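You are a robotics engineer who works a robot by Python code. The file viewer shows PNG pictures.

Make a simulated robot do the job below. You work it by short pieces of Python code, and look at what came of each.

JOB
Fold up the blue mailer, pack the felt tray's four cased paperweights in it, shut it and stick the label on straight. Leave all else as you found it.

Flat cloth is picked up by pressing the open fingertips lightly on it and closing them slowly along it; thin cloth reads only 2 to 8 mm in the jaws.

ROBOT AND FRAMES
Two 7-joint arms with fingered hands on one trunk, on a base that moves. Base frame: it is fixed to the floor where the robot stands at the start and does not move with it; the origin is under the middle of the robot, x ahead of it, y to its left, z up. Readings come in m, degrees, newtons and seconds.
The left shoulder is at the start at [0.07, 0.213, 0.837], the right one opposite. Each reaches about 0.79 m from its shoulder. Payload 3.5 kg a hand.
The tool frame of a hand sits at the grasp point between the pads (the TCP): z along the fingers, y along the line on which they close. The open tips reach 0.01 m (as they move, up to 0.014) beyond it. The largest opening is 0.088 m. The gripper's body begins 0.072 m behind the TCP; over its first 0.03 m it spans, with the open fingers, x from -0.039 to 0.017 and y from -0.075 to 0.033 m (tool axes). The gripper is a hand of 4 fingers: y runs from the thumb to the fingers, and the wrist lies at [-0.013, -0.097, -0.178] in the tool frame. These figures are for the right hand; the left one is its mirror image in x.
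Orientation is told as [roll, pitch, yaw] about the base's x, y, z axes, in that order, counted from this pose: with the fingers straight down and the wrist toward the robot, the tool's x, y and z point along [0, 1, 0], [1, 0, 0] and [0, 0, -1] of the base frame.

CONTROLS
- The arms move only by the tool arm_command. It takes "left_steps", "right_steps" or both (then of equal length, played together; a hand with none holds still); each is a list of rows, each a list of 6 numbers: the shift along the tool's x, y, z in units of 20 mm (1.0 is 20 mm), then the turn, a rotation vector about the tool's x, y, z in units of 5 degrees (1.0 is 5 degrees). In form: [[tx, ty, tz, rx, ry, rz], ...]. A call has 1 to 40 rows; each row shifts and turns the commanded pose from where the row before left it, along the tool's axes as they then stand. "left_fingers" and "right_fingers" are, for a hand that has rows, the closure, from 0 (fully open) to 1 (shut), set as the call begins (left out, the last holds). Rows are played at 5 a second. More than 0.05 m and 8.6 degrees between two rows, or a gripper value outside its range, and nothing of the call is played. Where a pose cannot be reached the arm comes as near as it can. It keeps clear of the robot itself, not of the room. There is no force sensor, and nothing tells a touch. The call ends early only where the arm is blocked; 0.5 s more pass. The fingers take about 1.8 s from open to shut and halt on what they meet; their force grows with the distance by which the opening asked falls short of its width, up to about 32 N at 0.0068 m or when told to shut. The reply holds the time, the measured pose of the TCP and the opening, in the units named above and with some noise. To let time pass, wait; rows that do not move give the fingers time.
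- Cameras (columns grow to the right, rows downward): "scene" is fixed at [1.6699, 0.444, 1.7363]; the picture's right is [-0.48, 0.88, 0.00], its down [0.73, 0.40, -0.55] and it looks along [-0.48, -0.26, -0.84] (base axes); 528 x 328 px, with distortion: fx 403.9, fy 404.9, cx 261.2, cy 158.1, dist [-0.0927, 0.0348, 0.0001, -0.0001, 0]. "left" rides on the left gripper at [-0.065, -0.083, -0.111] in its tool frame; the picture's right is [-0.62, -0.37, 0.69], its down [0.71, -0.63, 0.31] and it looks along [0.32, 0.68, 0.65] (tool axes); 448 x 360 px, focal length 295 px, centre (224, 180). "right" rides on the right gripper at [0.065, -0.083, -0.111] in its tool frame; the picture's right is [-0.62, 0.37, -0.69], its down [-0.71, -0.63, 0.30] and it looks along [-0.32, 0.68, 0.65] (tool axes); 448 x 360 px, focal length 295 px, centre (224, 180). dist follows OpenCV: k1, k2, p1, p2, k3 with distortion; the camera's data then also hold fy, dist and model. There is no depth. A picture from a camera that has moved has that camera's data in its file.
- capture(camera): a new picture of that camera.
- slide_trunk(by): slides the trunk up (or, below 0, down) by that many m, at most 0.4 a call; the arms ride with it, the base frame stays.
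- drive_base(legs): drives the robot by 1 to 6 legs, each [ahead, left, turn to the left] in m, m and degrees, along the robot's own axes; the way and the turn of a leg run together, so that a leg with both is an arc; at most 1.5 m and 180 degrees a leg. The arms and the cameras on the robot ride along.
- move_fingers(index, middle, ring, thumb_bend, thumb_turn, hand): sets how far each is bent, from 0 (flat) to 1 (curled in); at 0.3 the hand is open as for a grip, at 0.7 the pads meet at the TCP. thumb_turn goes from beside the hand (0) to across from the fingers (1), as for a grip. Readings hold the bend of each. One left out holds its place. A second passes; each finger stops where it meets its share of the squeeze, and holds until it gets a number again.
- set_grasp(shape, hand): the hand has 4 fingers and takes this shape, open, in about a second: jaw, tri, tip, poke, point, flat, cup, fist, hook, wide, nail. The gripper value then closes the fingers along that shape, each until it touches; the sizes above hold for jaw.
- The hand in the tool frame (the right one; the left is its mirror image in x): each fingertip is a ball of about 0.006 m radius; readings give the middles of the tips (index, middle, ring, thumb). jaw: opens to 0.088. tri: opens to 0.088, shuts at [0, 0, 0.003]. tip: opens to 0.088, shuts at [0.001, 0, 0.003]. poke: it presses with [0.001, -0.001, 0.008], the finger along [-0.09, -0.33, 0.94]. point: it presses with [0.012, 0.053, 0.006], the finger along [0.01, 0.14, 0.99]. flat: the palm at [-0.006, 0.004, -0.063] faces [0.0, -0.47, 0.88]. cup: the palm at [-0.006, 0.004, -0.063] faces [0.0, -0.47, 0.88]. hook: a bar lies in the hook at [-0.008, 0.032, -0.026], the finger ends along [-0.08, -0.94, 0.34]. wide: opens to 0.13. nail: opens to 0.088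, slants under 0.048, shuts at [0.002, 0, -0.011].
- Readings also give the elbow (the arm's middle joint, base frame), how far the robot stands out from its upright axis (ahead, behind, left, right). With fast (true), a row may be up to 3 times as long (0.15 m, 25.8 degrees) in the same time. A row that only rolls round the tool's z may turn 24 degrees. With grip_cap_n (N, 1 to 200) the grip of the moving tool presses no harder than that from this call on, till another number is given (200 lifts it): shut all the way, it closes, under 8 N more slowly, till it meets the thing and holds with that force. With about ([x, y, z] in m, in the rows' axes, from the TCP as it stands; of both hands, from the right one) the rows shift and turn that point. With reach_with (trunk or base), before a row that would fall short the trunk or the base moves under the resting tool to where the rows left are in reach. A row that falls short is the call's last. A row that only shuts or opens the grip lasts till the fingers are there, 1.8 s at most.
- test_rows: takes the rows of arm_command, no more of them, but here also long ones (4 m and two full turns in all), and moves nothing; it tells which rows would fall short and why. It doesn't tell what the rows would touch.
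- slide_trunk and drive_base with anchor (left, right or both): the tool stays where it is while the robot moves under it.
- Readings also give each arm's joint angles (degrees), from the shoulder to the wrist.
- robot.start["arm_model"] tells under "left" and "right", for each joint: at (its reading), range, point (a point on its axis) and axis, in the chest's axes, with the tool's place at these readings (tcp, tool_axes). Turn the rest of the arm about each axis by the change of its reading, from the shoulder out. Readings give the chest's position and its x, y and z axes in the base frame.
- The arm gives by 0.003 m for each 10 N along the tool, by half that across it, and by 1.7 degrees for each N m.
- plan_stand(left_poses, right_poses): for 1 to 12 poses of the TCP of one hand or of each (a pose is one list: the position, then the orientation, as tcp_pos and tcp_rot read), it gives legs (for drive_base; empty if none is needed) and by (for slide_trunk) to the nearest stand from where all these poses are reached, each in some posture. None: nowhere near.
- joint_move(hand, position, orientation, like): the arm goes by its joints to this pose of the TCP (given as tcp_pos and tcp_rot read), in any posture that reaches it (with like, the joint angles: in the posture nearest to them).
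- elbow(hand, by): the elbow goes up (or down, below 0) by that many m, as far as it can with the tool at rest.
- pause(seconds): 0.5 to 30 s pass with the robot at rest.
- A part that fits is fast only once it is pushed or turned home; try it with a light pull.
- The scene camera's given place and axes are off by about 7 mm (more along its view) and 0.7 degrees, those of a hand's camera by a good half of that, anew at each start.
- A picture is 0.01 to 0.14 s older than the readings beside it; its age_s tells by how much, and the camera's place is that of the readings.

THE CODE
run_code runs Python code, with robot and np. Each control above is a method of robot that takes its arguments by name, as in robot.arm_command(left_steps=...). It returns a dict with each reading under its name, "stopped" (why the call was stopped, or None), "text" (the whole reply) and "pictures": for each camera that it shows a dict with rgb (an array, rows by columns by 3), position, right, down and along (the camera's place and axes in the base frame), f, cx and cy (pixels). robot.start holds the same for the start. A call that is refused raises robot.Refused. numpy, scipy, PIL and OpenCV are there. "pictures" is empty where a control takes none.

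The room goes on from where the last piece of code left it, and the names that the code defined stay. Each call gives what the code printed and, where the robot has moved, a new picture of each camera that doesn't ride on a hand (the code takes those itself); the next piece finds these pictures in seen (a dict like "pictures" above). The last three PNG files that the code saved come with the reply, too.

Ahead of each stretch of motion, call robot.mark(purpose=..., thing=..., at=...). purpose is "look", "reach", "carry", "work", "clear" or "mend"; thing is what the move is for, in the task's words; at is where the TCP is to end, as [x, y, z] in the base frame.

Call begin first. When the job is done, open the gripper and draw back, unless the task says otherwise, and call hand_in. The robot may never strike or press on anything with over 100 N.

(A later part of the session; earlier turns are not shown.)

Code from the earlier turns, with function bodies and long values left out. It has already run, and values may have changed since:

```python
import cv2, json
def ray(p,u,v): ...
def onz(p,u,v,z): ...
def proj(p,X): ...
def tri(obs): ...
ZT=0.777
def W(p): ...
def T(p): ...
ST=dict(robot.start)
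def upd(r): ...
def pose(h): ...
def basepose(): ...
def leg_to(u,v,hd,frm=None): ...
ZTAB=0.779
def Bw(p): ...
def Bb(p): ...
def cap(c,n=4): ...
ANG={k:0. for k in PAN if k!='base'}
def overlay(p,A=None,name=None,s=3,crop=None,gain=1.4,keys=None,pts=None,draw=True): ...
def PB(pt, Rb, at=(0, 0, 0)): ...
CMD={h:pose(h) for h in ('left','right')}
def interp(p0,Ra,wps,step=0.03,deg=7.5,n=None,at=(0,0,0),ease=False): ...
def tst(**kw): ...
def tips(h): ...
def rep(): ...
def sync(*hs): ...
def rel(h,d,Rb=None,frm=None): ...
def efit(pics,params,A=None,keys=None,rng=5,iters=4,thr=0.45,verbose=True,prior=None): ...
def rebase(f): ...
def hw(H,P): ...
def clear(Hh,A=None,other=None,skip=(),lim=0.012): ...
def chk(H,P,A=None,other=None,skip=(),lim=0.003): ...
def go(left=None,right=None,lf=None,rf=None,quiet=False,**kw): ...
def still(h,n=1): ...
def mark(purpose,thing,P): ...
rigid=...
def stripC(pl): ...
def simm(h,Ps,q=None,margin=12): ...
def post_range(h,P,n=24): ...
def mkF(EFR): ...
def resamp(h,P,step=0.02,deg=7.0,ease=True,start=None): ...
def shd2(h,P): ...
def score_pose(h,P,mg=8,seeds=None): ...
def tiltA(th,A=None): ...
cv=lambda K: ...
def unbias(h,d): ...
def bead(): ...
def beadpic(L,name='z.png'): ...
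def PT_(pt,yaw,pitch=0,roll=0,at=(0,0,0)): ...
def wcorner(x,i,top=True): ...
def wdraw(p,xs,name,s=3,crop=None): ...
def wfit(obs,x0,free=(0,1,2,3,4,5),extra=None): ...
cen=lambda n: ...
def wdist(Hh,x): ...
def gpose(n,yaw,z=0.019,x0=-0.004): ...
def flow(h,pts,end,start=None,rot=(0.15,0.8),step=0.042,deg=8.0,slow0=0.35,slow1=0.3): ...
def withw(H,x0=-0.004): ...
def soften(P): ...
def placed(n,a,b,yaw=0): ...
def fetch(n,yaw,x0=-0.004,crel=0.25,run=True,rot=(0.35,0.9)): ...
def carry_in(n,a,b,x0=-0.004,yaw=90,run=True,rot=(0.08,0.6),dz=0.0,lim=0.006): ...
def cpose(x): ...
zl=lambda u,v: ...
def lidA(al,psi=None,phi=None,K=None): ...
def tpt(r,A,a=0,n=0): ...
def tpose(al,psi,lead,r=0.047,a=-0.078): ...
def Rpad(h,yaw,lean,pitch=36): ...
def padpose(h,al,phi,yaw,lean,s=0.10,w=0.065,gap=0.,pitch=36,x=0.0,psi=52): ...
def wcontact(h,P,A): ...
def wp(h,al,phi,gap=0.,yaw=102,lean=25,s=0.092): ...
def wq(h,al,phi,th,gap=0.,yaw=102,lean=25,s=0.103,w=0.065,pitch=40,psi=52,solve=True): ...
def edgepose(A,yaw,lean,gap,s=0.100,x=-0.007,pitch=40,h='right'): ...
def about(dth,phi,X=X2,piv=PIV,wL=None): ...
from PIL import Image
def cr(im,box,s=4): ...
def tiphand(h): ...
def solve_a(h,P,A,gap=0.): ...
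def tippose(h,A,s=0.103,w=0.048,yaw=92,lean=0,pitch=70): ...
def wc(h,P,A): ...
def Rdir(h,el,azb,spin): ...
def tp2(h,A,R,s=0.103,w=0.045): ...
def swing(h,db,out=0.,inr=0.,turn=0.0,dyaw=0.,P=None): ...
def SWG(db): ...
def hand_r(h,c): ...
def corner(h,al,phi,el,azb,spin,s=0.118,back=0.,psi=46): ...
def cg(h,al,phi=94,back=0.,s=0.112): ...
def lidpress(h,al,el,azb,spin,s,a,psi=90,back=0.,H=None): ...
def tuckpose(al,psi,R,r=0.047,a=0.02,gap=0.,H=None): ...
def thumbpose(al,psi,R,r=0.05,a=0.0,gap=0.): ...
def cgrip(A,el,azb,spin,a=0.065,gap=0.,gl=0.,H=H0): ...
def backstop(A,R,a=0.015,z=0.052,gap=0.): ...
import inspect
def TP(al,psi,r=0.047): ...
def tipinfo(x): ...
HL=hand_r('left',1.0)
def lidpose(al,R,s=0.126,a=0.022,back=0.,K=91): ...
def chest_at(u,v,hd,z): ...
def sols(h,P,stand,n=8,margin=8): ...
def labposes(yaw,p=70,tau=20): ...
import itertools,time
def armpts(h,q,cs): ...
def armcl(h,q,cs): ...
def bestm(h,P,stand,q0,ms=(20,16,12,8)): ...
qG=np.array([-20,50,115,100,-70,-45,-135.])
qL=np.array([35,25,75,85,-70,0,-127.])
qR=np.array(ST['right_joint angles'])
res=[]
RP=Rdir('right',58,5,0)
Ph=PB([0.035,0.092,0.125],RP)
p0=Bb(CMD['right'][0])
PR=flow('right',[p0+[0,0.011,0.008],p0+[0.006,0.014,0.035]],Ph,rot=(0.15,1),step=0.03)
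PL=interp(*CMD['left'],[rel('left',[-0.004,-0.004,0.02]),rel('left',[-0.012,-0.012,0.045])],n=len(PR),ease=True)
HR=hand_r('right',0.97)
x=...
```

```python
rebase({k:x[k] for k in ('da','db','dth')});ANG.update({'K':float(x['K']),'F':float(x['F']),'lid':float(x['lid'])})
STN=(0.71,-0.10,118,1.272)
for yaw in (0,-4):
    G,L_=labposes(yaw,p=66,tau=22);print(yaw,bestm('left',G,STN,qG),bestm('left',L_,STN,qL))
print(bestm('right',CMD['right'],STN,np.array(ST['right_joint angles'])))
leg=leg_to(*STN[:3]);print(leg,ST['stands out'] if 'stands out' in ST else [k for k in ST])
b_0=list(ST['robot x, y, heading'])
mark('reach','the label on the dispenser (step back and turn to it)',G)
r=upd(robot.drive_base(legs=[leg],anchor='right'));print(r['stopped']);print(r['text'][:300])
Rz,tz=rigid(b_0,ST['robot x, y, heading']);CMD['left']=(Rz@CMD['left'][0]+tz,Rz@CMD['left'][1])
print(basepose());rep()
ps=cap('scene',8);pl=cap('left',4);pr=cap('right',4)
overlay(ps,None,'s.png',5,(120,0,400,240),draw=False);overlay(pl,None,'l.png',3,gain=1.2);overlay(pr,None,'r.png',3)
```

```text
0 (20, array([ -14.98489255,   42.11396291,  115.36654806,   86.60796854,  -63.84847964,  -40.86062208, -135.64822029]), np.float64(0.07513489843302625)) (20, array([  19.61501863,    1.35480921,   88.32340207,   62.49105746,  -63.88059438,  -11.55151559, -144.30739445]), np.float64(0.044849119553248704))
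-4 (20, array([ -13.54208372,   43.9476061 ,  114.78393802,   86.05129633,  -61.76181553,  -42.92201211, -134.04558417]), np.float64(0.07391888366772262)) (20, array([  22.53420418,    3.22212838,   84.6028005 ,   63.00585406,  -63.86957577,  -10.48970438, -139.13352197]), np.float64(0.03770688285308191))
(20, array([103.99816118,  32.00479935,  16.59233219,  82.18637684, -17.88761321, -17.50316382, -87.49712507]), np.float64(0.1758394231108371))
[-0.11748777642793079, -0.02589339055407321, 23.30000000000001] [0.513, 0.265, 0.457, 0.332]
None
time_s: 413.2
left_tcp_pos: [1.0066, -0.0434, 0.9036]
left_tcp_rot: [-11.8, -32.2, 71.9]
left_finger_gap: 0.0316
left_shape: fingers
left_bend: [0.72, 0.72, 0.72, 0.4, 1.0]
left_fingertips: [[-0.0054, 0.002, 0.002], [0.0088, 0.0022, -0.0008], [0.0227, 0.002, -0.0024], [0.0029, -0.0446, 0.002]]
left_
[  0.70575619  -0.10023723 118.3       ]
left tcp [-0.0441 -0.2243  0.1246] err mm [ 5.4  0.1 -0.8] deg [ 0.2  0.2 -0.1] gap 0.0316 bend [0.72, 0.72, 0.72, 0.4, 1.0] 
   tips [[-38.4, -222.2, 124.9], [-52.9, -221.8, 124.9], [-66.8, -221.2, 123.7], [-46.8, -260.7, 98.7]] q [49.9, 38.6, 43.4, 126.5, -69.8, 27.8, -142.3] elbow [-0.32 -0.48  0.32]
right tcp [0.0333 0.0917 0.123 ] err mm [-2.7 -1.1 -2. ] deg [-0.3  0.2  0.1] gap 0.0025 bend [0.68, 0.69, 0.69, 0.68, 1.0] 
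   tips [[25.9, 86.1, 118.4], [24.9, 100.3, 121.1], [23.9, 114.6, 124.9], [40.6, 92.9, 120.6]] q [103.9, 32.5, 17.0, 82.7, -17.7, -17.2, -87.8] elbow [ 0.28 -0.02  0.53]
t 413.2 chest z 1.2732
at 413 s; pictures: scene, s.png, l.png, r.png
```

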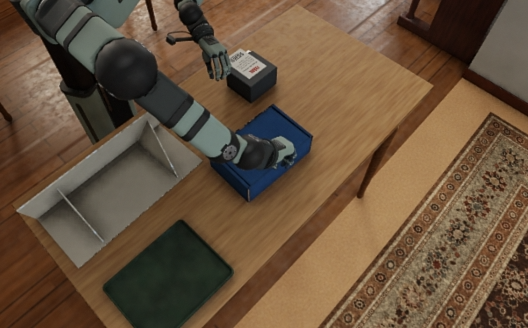

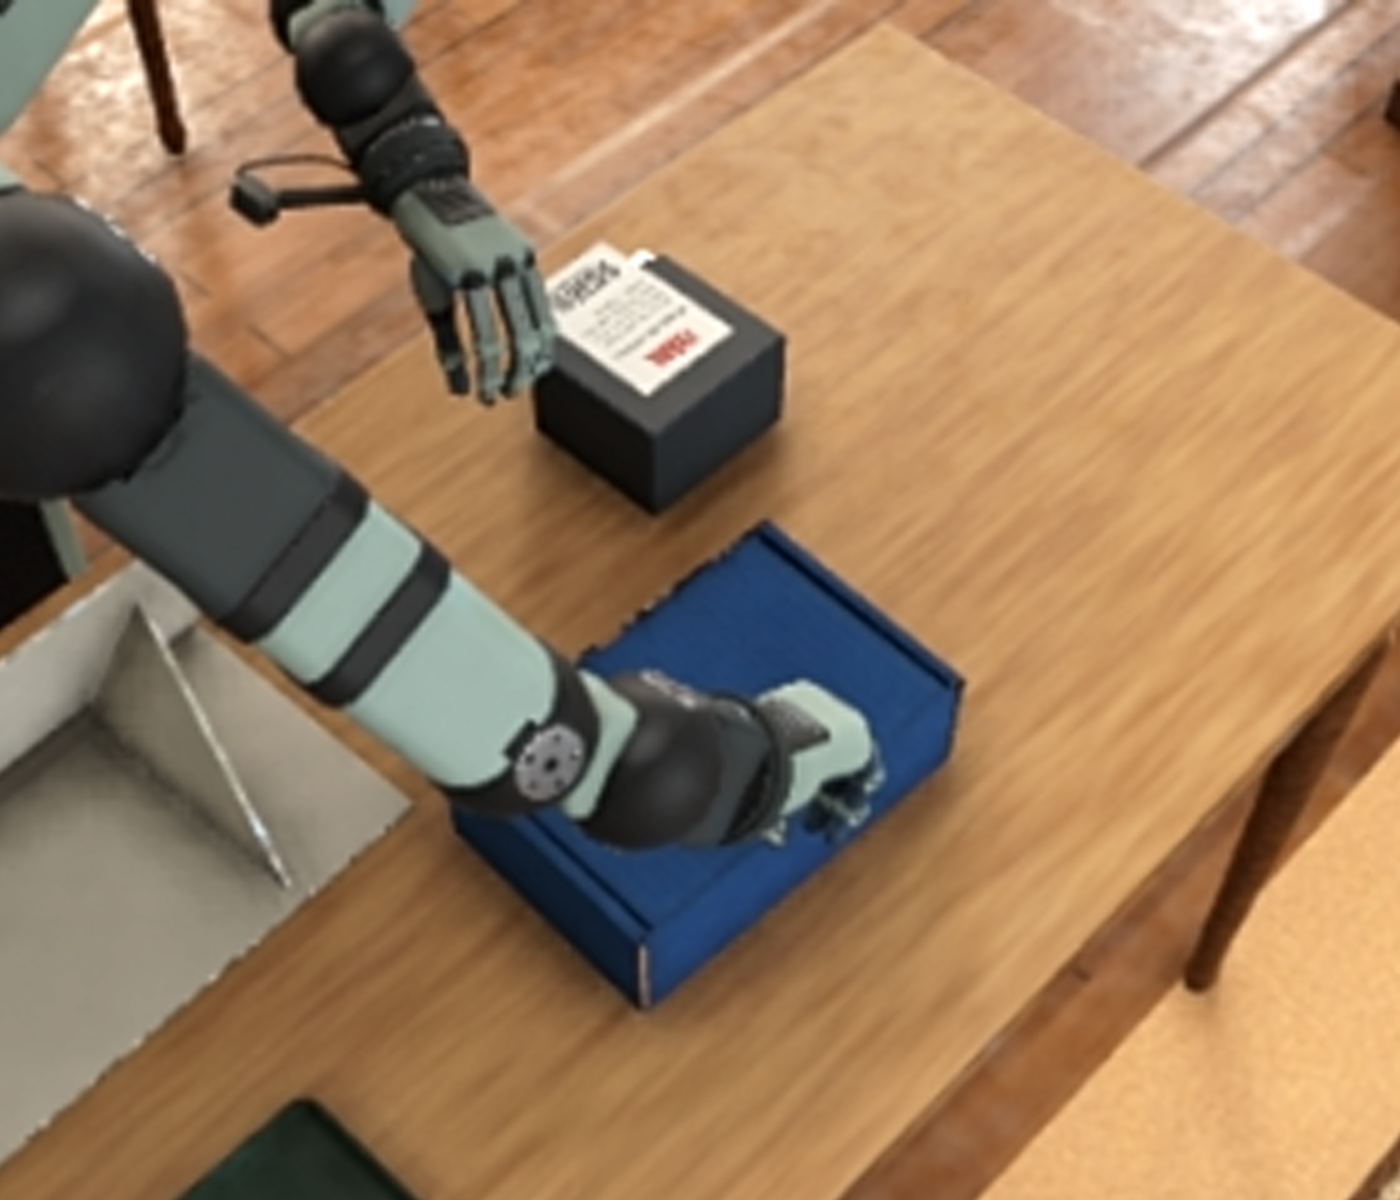

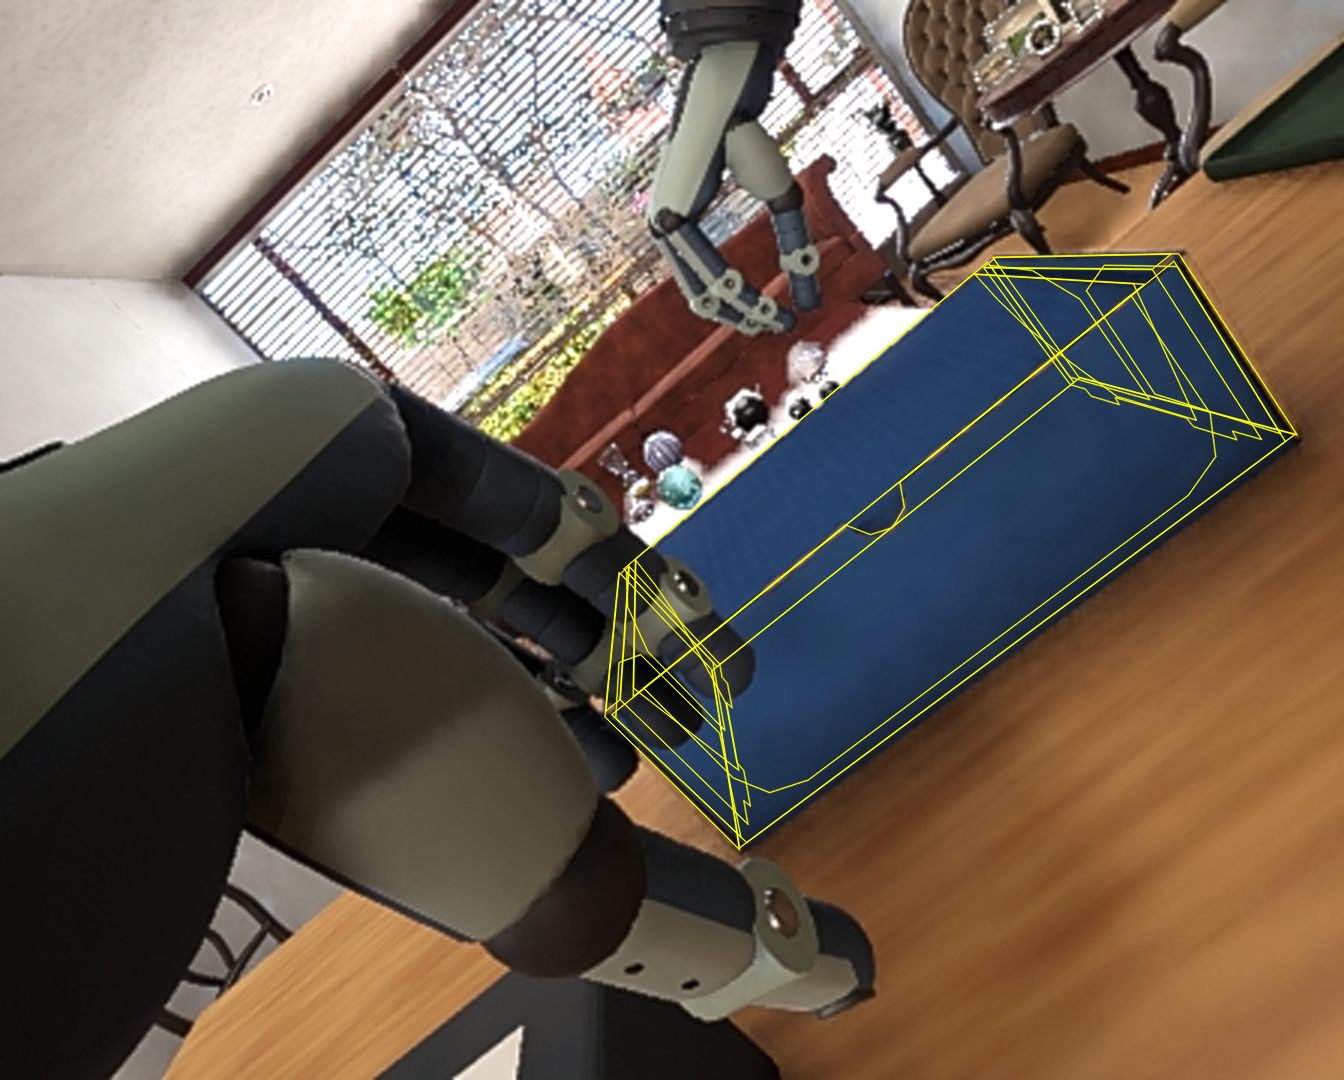

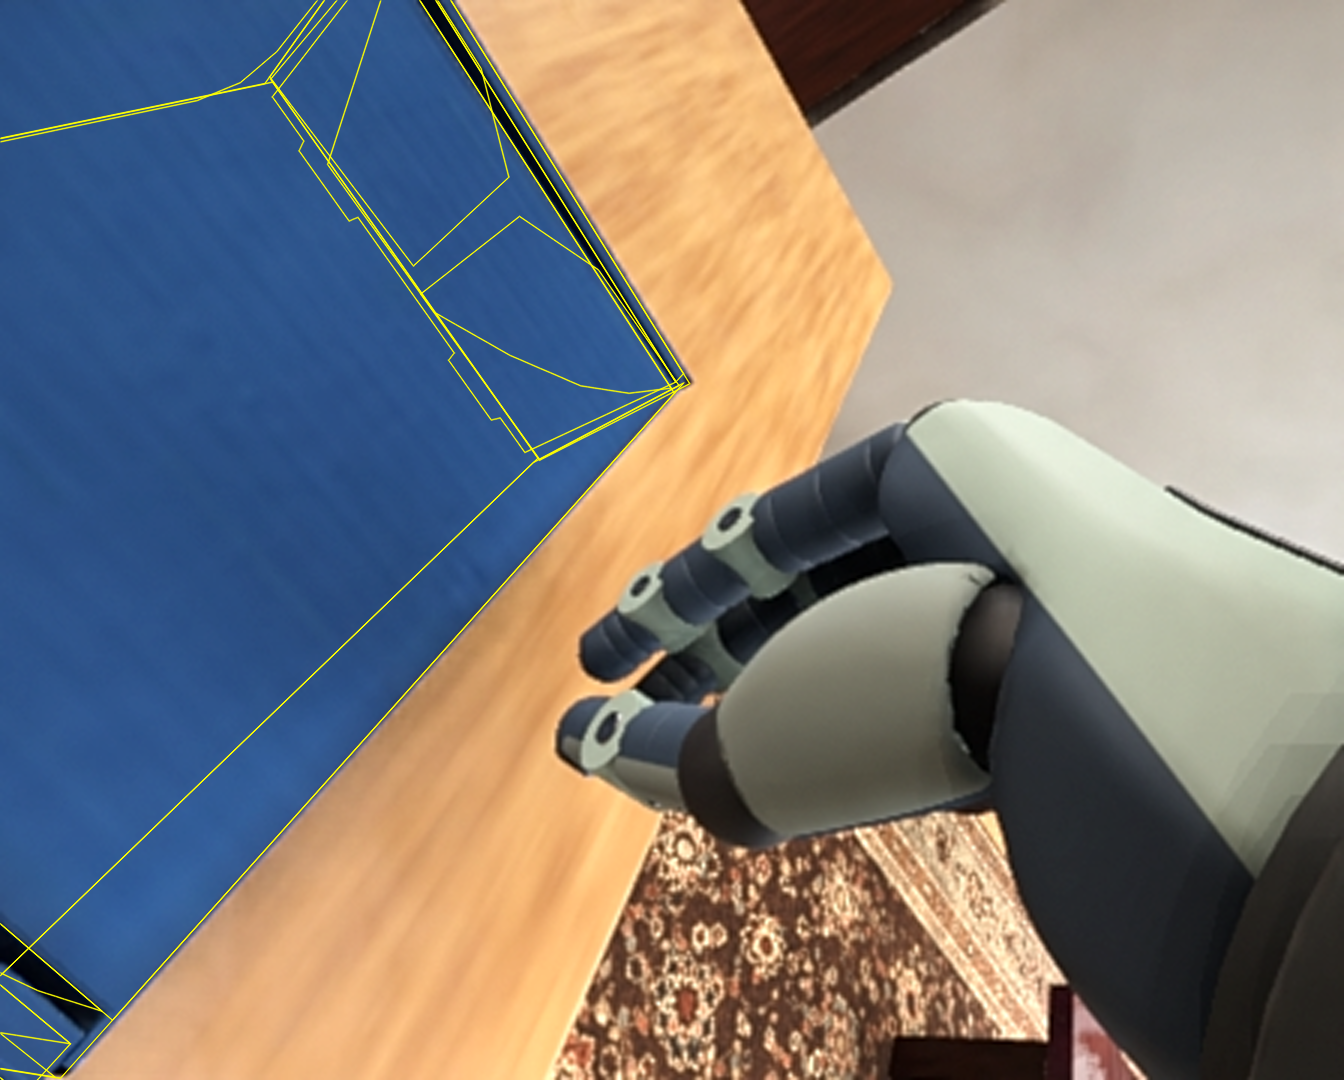

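```python
ps=cap('scene',16)
im=cv2.resize(np.clip(ps['rgb']*1.2,0,255).astype(np.uint8)[40:110,215:290],None,fx=14,fy=14,interpolation=cv2.INTER_CUBIC)
Lc=np.array([[0.373,0.087,0.076],[0.450,0.087,0.076],[0.450,0.201,0.076],[0.373,0.201,0.076]])
uv=proj(ps,np.array([W(c) for c in Lc]));print(uv)
for q in uv: cv2.circle(im,(int((q[0]-215+.5)*14),int((q[1]-40+.5)*14)),4,(0,255,0),-1)
Image.fromarray(im).save('a.png')
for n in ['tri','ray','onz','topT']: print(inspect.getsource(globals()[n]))
print(proj(pl,np.array([W(c) for c in Lc]))*3)
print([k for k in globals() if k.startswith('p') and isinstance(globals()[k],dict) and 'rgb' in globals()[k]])
```

```text
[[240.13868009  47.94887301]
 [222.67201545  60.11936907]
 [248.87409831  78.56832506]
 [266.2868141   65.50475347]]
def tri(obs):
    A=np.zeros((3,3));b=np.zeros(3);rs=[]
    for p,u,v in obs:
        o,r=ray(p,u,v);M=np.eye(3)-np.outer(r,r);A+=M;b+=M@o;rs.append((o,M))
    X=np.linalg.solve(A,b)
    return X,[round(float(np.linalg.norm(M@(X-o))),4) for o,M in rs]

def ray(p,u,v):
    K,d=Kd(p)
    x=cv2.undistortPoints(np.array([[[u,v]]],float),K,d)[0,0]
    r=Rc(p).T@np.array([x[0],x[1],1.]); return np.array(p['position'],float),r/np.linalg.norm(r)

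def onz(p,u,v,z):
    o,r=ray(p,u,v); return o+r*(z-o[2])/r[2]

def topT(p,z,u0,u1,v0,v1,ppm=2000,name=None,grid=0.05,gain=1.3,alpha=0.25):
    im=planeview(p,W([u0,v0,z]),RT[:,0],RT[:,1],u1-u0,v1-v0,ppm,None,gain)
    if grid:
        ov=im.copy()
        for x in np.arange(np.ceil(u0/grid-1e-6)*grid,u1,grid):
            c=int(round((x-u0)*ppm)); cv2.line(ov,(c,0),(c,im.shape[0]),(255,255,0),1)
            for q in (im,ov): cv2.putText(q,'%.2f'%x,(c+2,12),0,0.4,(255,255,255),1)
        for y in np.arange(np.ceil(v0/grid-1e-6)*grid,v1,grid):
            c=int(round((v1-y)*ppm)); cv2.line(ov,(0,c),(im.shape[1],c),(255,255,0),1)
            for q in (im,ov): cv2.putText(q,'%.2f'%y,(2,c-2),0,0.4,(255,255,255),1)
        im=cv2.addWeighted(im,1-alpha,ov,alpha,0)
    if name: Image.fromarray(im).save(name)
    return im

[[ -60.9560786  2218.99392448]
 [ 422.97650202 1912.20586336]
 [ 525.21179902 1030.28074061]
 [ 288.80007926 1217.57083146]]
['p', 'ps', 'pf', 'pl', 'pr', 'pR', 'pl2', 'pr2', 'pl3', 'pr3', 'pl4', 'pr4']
at 413 s; pictures: a.png
```

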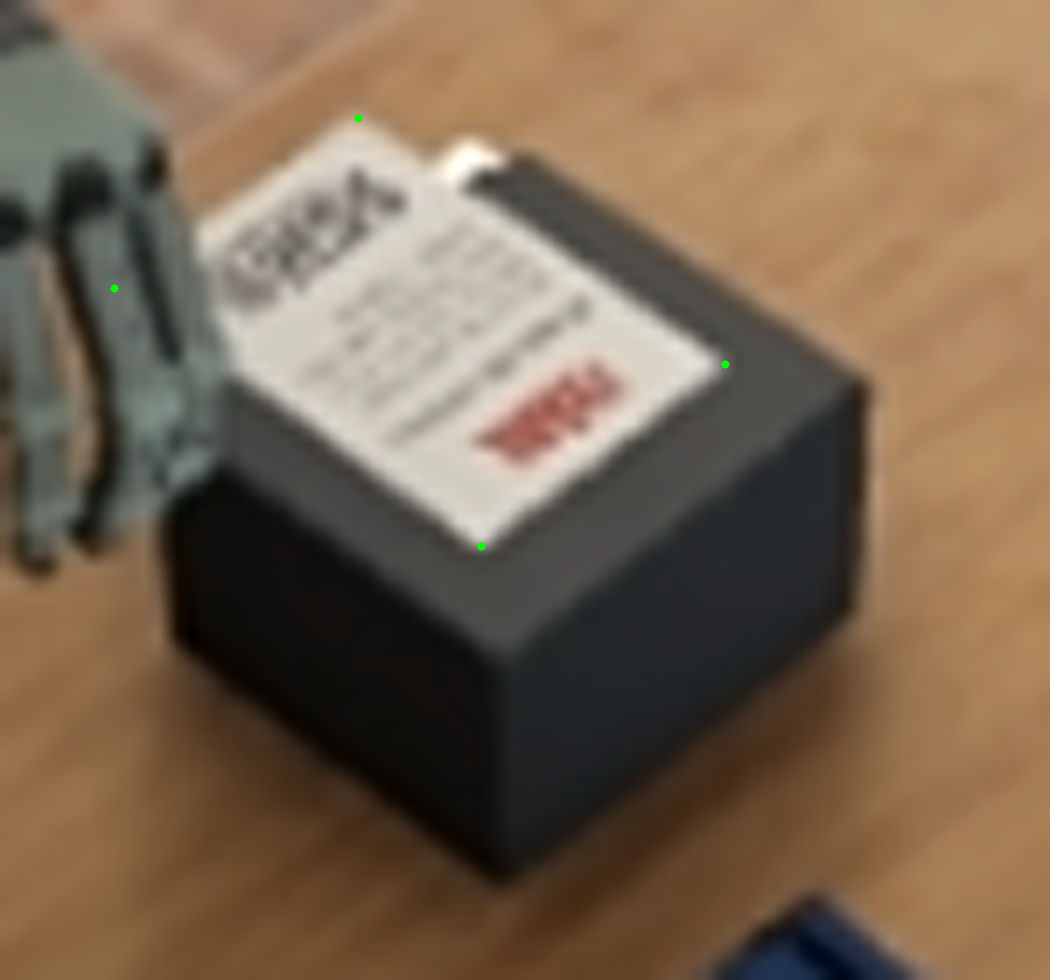

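```python
sync('left','right')
PG=76
Gpre=PT_([0.410,0.062,0.074],0,PG)
TB=lambda *p: Bb(W(list(p)))
print(T(CMD['left'][0]).round(3))
PL=flow('left',[TB(0.50,0.095,0.125),TB(0.445,0.048,0.10),TB(0.416,0.046,0.08)],Gpre,rot=(0.0,0.85),step=0.035,deg=7)
H5=hand_r('left',0.5);H5['cam'][-1,3]=0.03
print(len(PL),chk(H5,PL,lim=0.03))
for s in simm('left',PL): print(round(s[0],4),s[1].round(0),s[3].round(2))
tst(left=PL)
G=PT_([0.410,0.097,0.074],0,PG);print(clear(hw(H5,G),lim=0.03))
```

```text
[0.541 0.17  0.127]
11 {'thumb-disp': (22.6, 10), 'index-disp': (22.4, 10), 'middle-disp': (21.7, 10), 'ring-disp': (24.6, 10)}
0.0001 [  47.   40.   44.  126.  -72.   23. -145.] [ 0.25 -0.08  0.32]
0.0 [  38.   45.   48.  126.  -72.   15. -150.] [ 0.25 -0.12  0.31]
0.0 [  28.   50.   55.  123.  -72.    2. -152.] [ 0.26 -0.17  0.3 ]
0.0001 [  17.   52.   64.  119.  -72.   -8. -153.] [ 0.27 -0.2   0.3 ]
0.0001 [   6.   52.   75.  113.  -72.  -19. -151.] [ 0.29 -0.23  0.29]
0.0001 [  -5.   50.   87.  106.  -72.  -29. -148.] [ 0.31 -0.25  0.29]
0.0002 [ -15.   46.  102.   97.  -72.  -41. -142.] [ 0.34 -0.28  0.28]
0.0002 [ -23.   39.  118.   86.  -72.  -53. -133.] [ 0.38 -0.29  0.26]
0.0001 [ -25.   32.  128.   76.  -72.  -62. -125.] [ 0.41 -0.29  0.25]
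0.0 [ -23.   30.  132.   72.  -71.  -64. -121.] [ 0.41 -0.28  0.25]
0.0001 [ -22.   30.  131.   71.  -70.  -63. -122.] [ 0.41 -0.27  0.24]
every row is in reach
{'cam-table': 22.6, 'index-disp': 18.3, 'middle-disp': 18.1, 'ring-disp': 19.0, 'thumb-disp': -7.1, 'thenar-disp': 29.5}
at 413 s; pictures: scene
```

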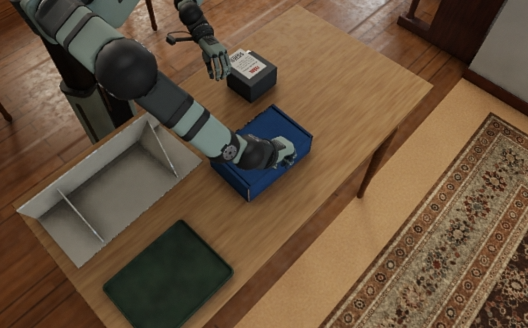

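```python
mark('reach','the label on the dispenser',PL)
go(left=PL,lf=0.5)
print(T(pose('left')[0]).round(4),T(ST['left_elbow']).round(3))
ps=cap('scene',12);pl=cap('left',6)
pts=[W(c) for c in Lc]
overlay(ps,None,'s.png',8,(180,0,330,130),draw=False,pts=pts,gain=1.2);overlay(pl,None,'l.png',3,gain=1.3,draw=False,pts=pts)
```

```text
left tcp [-0.169  -0.3408  0.0758] err mm [ 0.1 -1.   1.8] deg [-0.   0.  -0.5] gap 0.043 bend [0.49, 0.5, 0.5, 0.52, 1.0] 
   tips [[-164.3, -329.8, 101.9], [-177.9, -331.2, 102.1], [-192.4, -334.7, 103.0], [-169.2, -345.6, 47.3]] q [-18.3, 30.7, 124.1, 67.7, -79.6, -59.7, -115.4] elbow [-0.16 -0.66  0.24]
right tcp [0.0329 0.0915 0.1228] err mm [-0.4 -0.2 -0.2] deg [-0.1 -0.1  0.1] gap 0.0025 bend [0.68, 0.69, 0.69, 0.68, 1.0] 
   tips [[25.6, 85.9, 118.1], [24.5, 100.0, 120.9], [23.5, 114.4, 124.6], [40.3, 92.7, 120.5]] q [103.5, 32.4, 17.1, 82.3, -17.7, -17.4, -87.7] elbow [ 0.28 -0.02  0.53]
t 415.7 chest z 1.2733
[0.4101 0.061  0.0778] [ 0.404 -0.261  0.238]
at 416 s; pictures: scene, s.png, l.png
```

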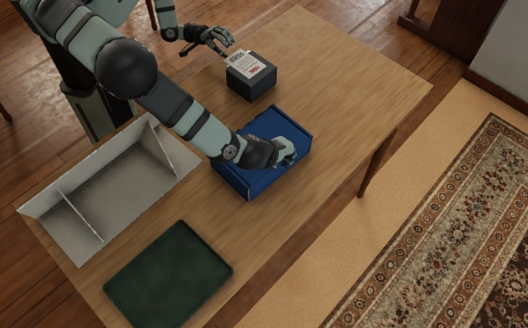

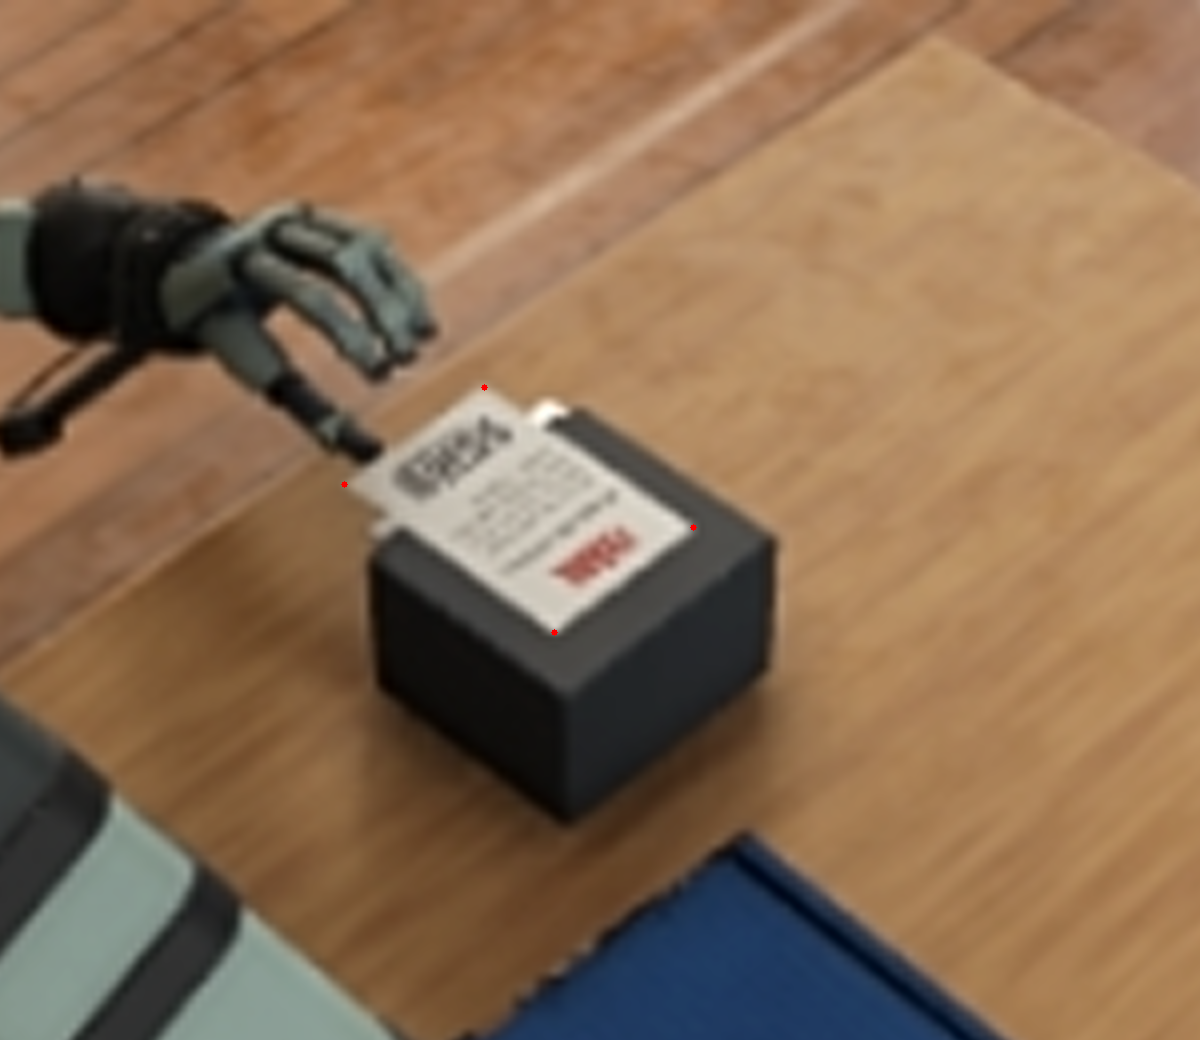

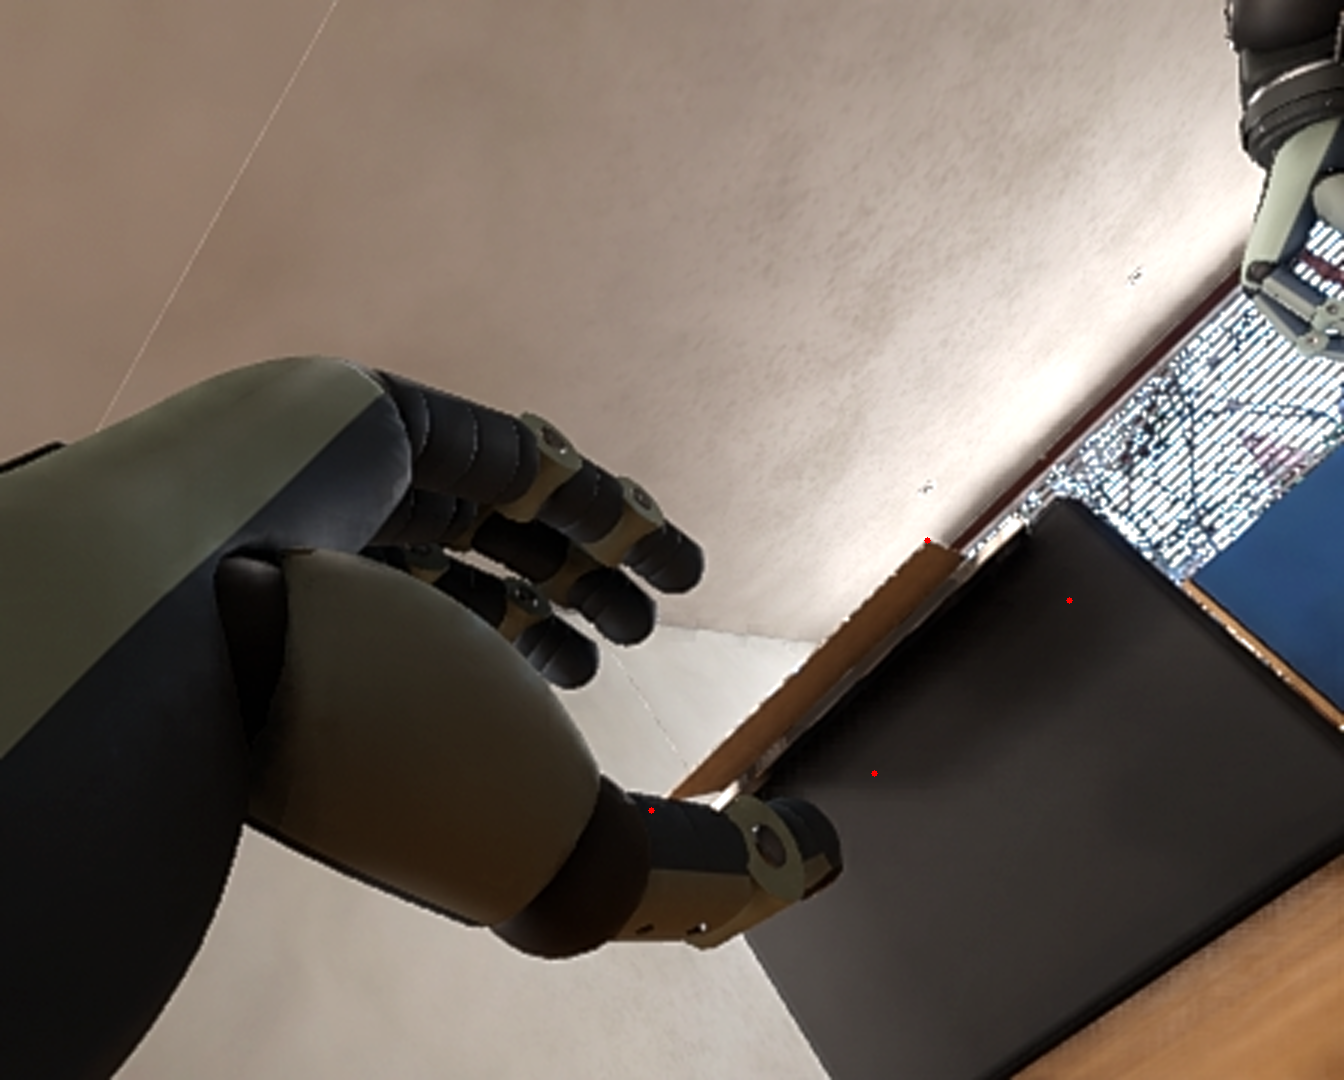

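```python
def px(v,s,o=(0,0)): return (v[0]+.5)/s-.5+o[0],(v[1]+.5)/s-.5+o[1]
for nm,a,b in [('label near right',(928,540),(346,484)),('bar right end',(1016,517),(368,526))]:
    X,e=tri([(pl,*px(a,3)),(ps,*px(b,8,(180,0)))]);print(nm,T(X).round(4),e)
for b in [(548,400),(368,526),(578,409)]:
    for z in (0.072,0.075): print(b,z,T(onz(ps,*px(b,8,(180,0)),ZT+z)).round(4))
overlay(pl,None,'l.png',9,(205,150,375,290),gain=2.0,draw=False)
o,r_=ray(pl,*px((1240,750),3));
for q in [(1340,848),(1030,1078)]: print('foot of front face',T(onz(pl,*px(q,3),ZTAB)).round(4))
```

```text
label near right [0.45   0.0876 0.0764] [0.0002, 0.0002]
bar right end [0.461  0.1111 0.0764] [0.0009, 0.0009]
(548, 400) 0.072 [0.3576 0.1073 0.072 ]
(548, 400) 0.075 [0.36   0.1097 0.075 ]
(368, 526) 0.072 [0.4569 0.1068 0.072 ]
(368, 526) 0.075 [0.4589 0.1092 0.075 ]
(578, 409) 0.072 [0.3531 0.1196 0.072 ]
(578, 409) 0.075 [0.3555 0.1219 0.075 ]
foot of front face [0.4575 0.1349 0.002 ]
foot of front face [0.3945 0.113  0.002 ]
at 416 s; pictures: l.png
```

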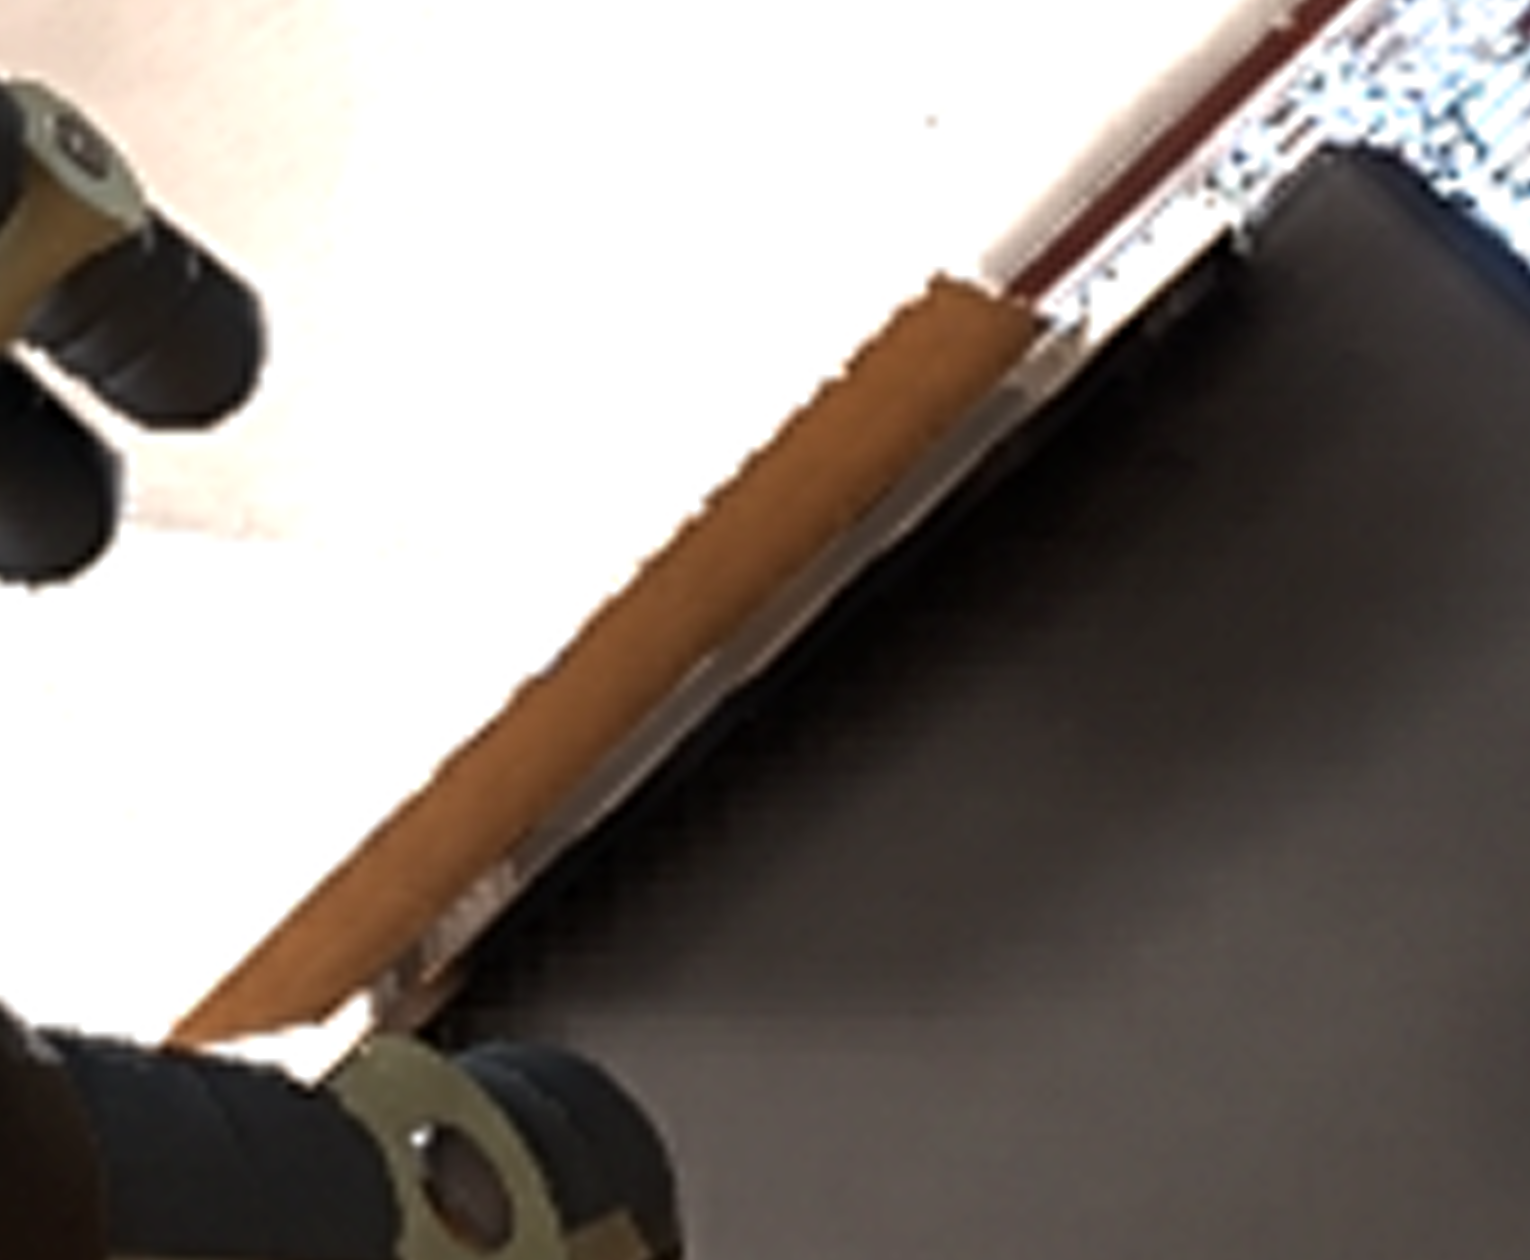

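```python
camT=np.array(pl['raw']['position']);Rm=pose('left')[1];print('tcp from averaged camera place',T(camT-Rm@np.array([-0.065,-0.083,-0.111])).round(4))
G=PT_([0.4115,0.099,0.0745],0,PG)
PL=interp(*CMD['left'],[G],n=4,ease=True)
mark('reach','the label (pinch its overhang)',PL)
go(left=PL,lf=0.7,quiet=True)
print(T(pose('left')[0]).round(4),[T(Bw(t)).round(4) for t in tips('left')])
pl=cap('left',4);overlay(pl,None,'l0.png',3,gain=1.6,draw=False,pts=pts)
```

```text
tcp from averaged camera place [0.4111 0.061  0.0762]
[0.4121 0.1    0.0773] [array([0.4173, 0.1083, 0.0941]), array([0.4034, 0.1078, 0.0948]), array([0.3899, 0.1045, 0.0971]), array([0.4126, 0.0975, 0.0582])]
at 417 s; pictures: scene, l0.png
```

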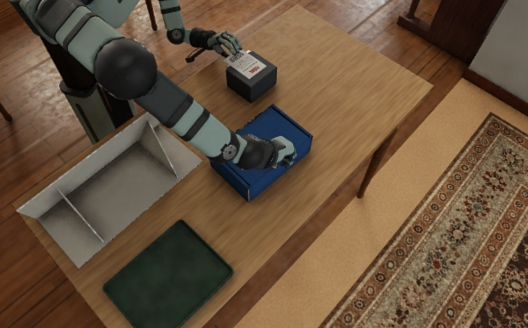

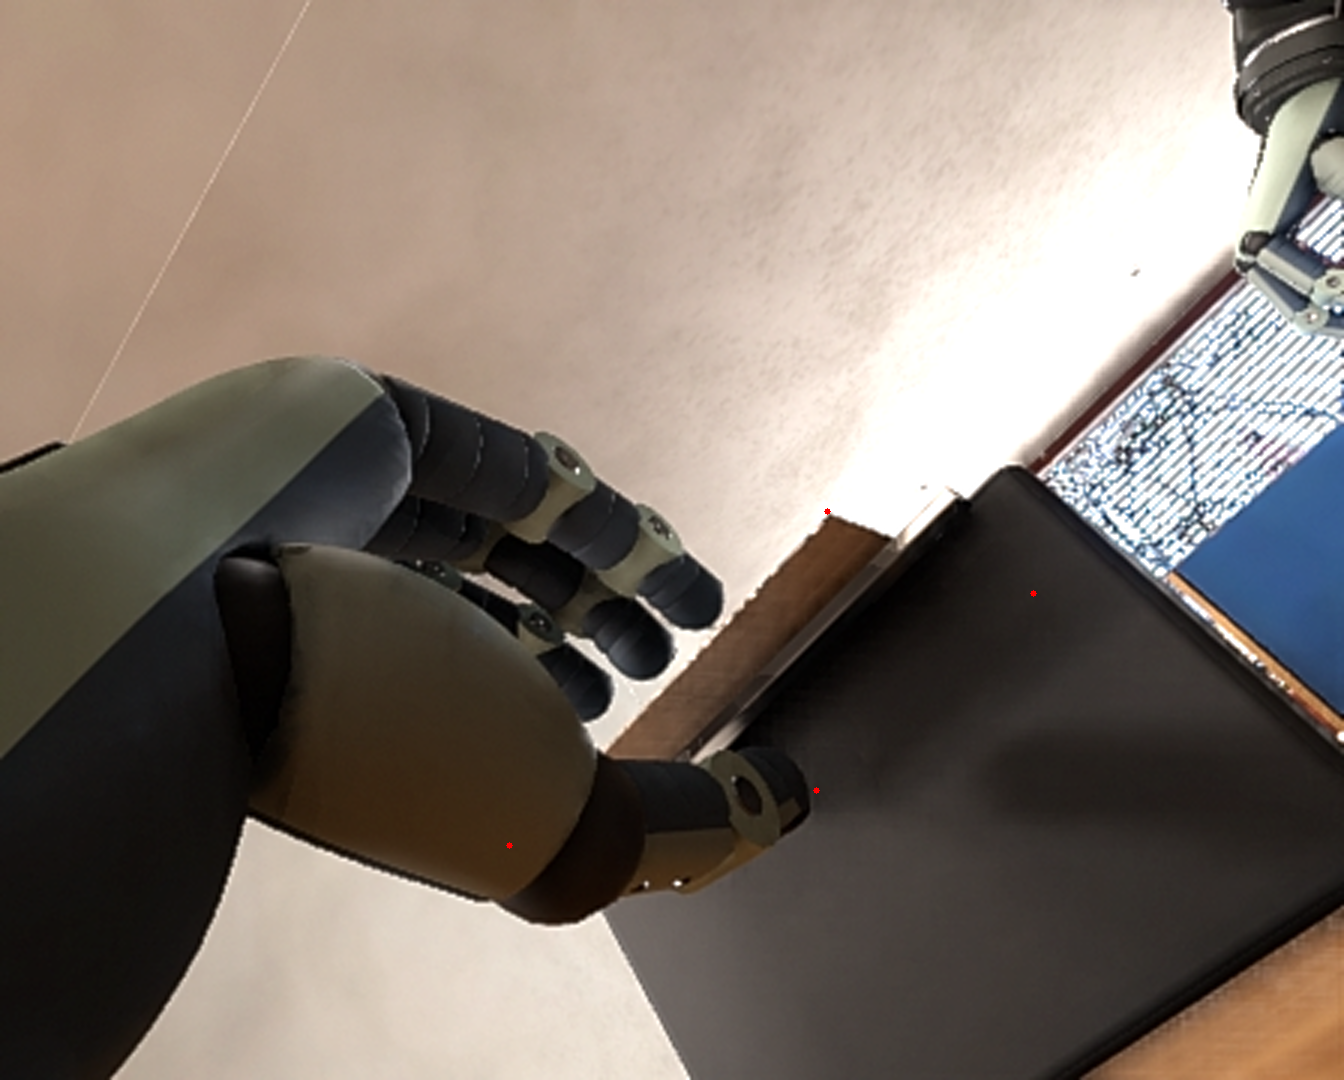

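```python
mark('reach','the label (pinch its overhang)',CMD['left'])
go(left=still('left',1),lf=1.0,grip_cap_n=10,quiet=True)
print(T(pose('left')[0]).round(4),[T(Bw(t)).round(4) for t in tips('left')],ST['left_finger_gap'],ST['left_bend'],ST['left_fingertips'],ST['time_s'])
ps=cap('scene',8);pl=cap('left',4)
overlay(ps,None,'s.png',8,(180,0,330,130),draw=False,pts=pts,gain=1.2);overlay(pl,None,'l.png',3,gain=1.6,draw=False,pts=pts)
```

```text
[0.4121 0.0992 0.0788] [array([0.4168, 0.1037, 0.0823]), array([0.4031, 0.1029, 0.083 ]), array([0.3886, 0.1012, 0.0827]), array([0.4122, 0.0993, 0.0725])] 0.0 [0.67, 0.7, 0.7, 0.7, 1.0] [[-0.0047, 0.0045, 0.0036], [0.009, 0.0049, 0.0026], [0.0235, 0.0041, 0.0009], [-0.0001, -0.0061, 0.0016]] 418.5
at 418 s; pictures: scene, s.png, l.png
```

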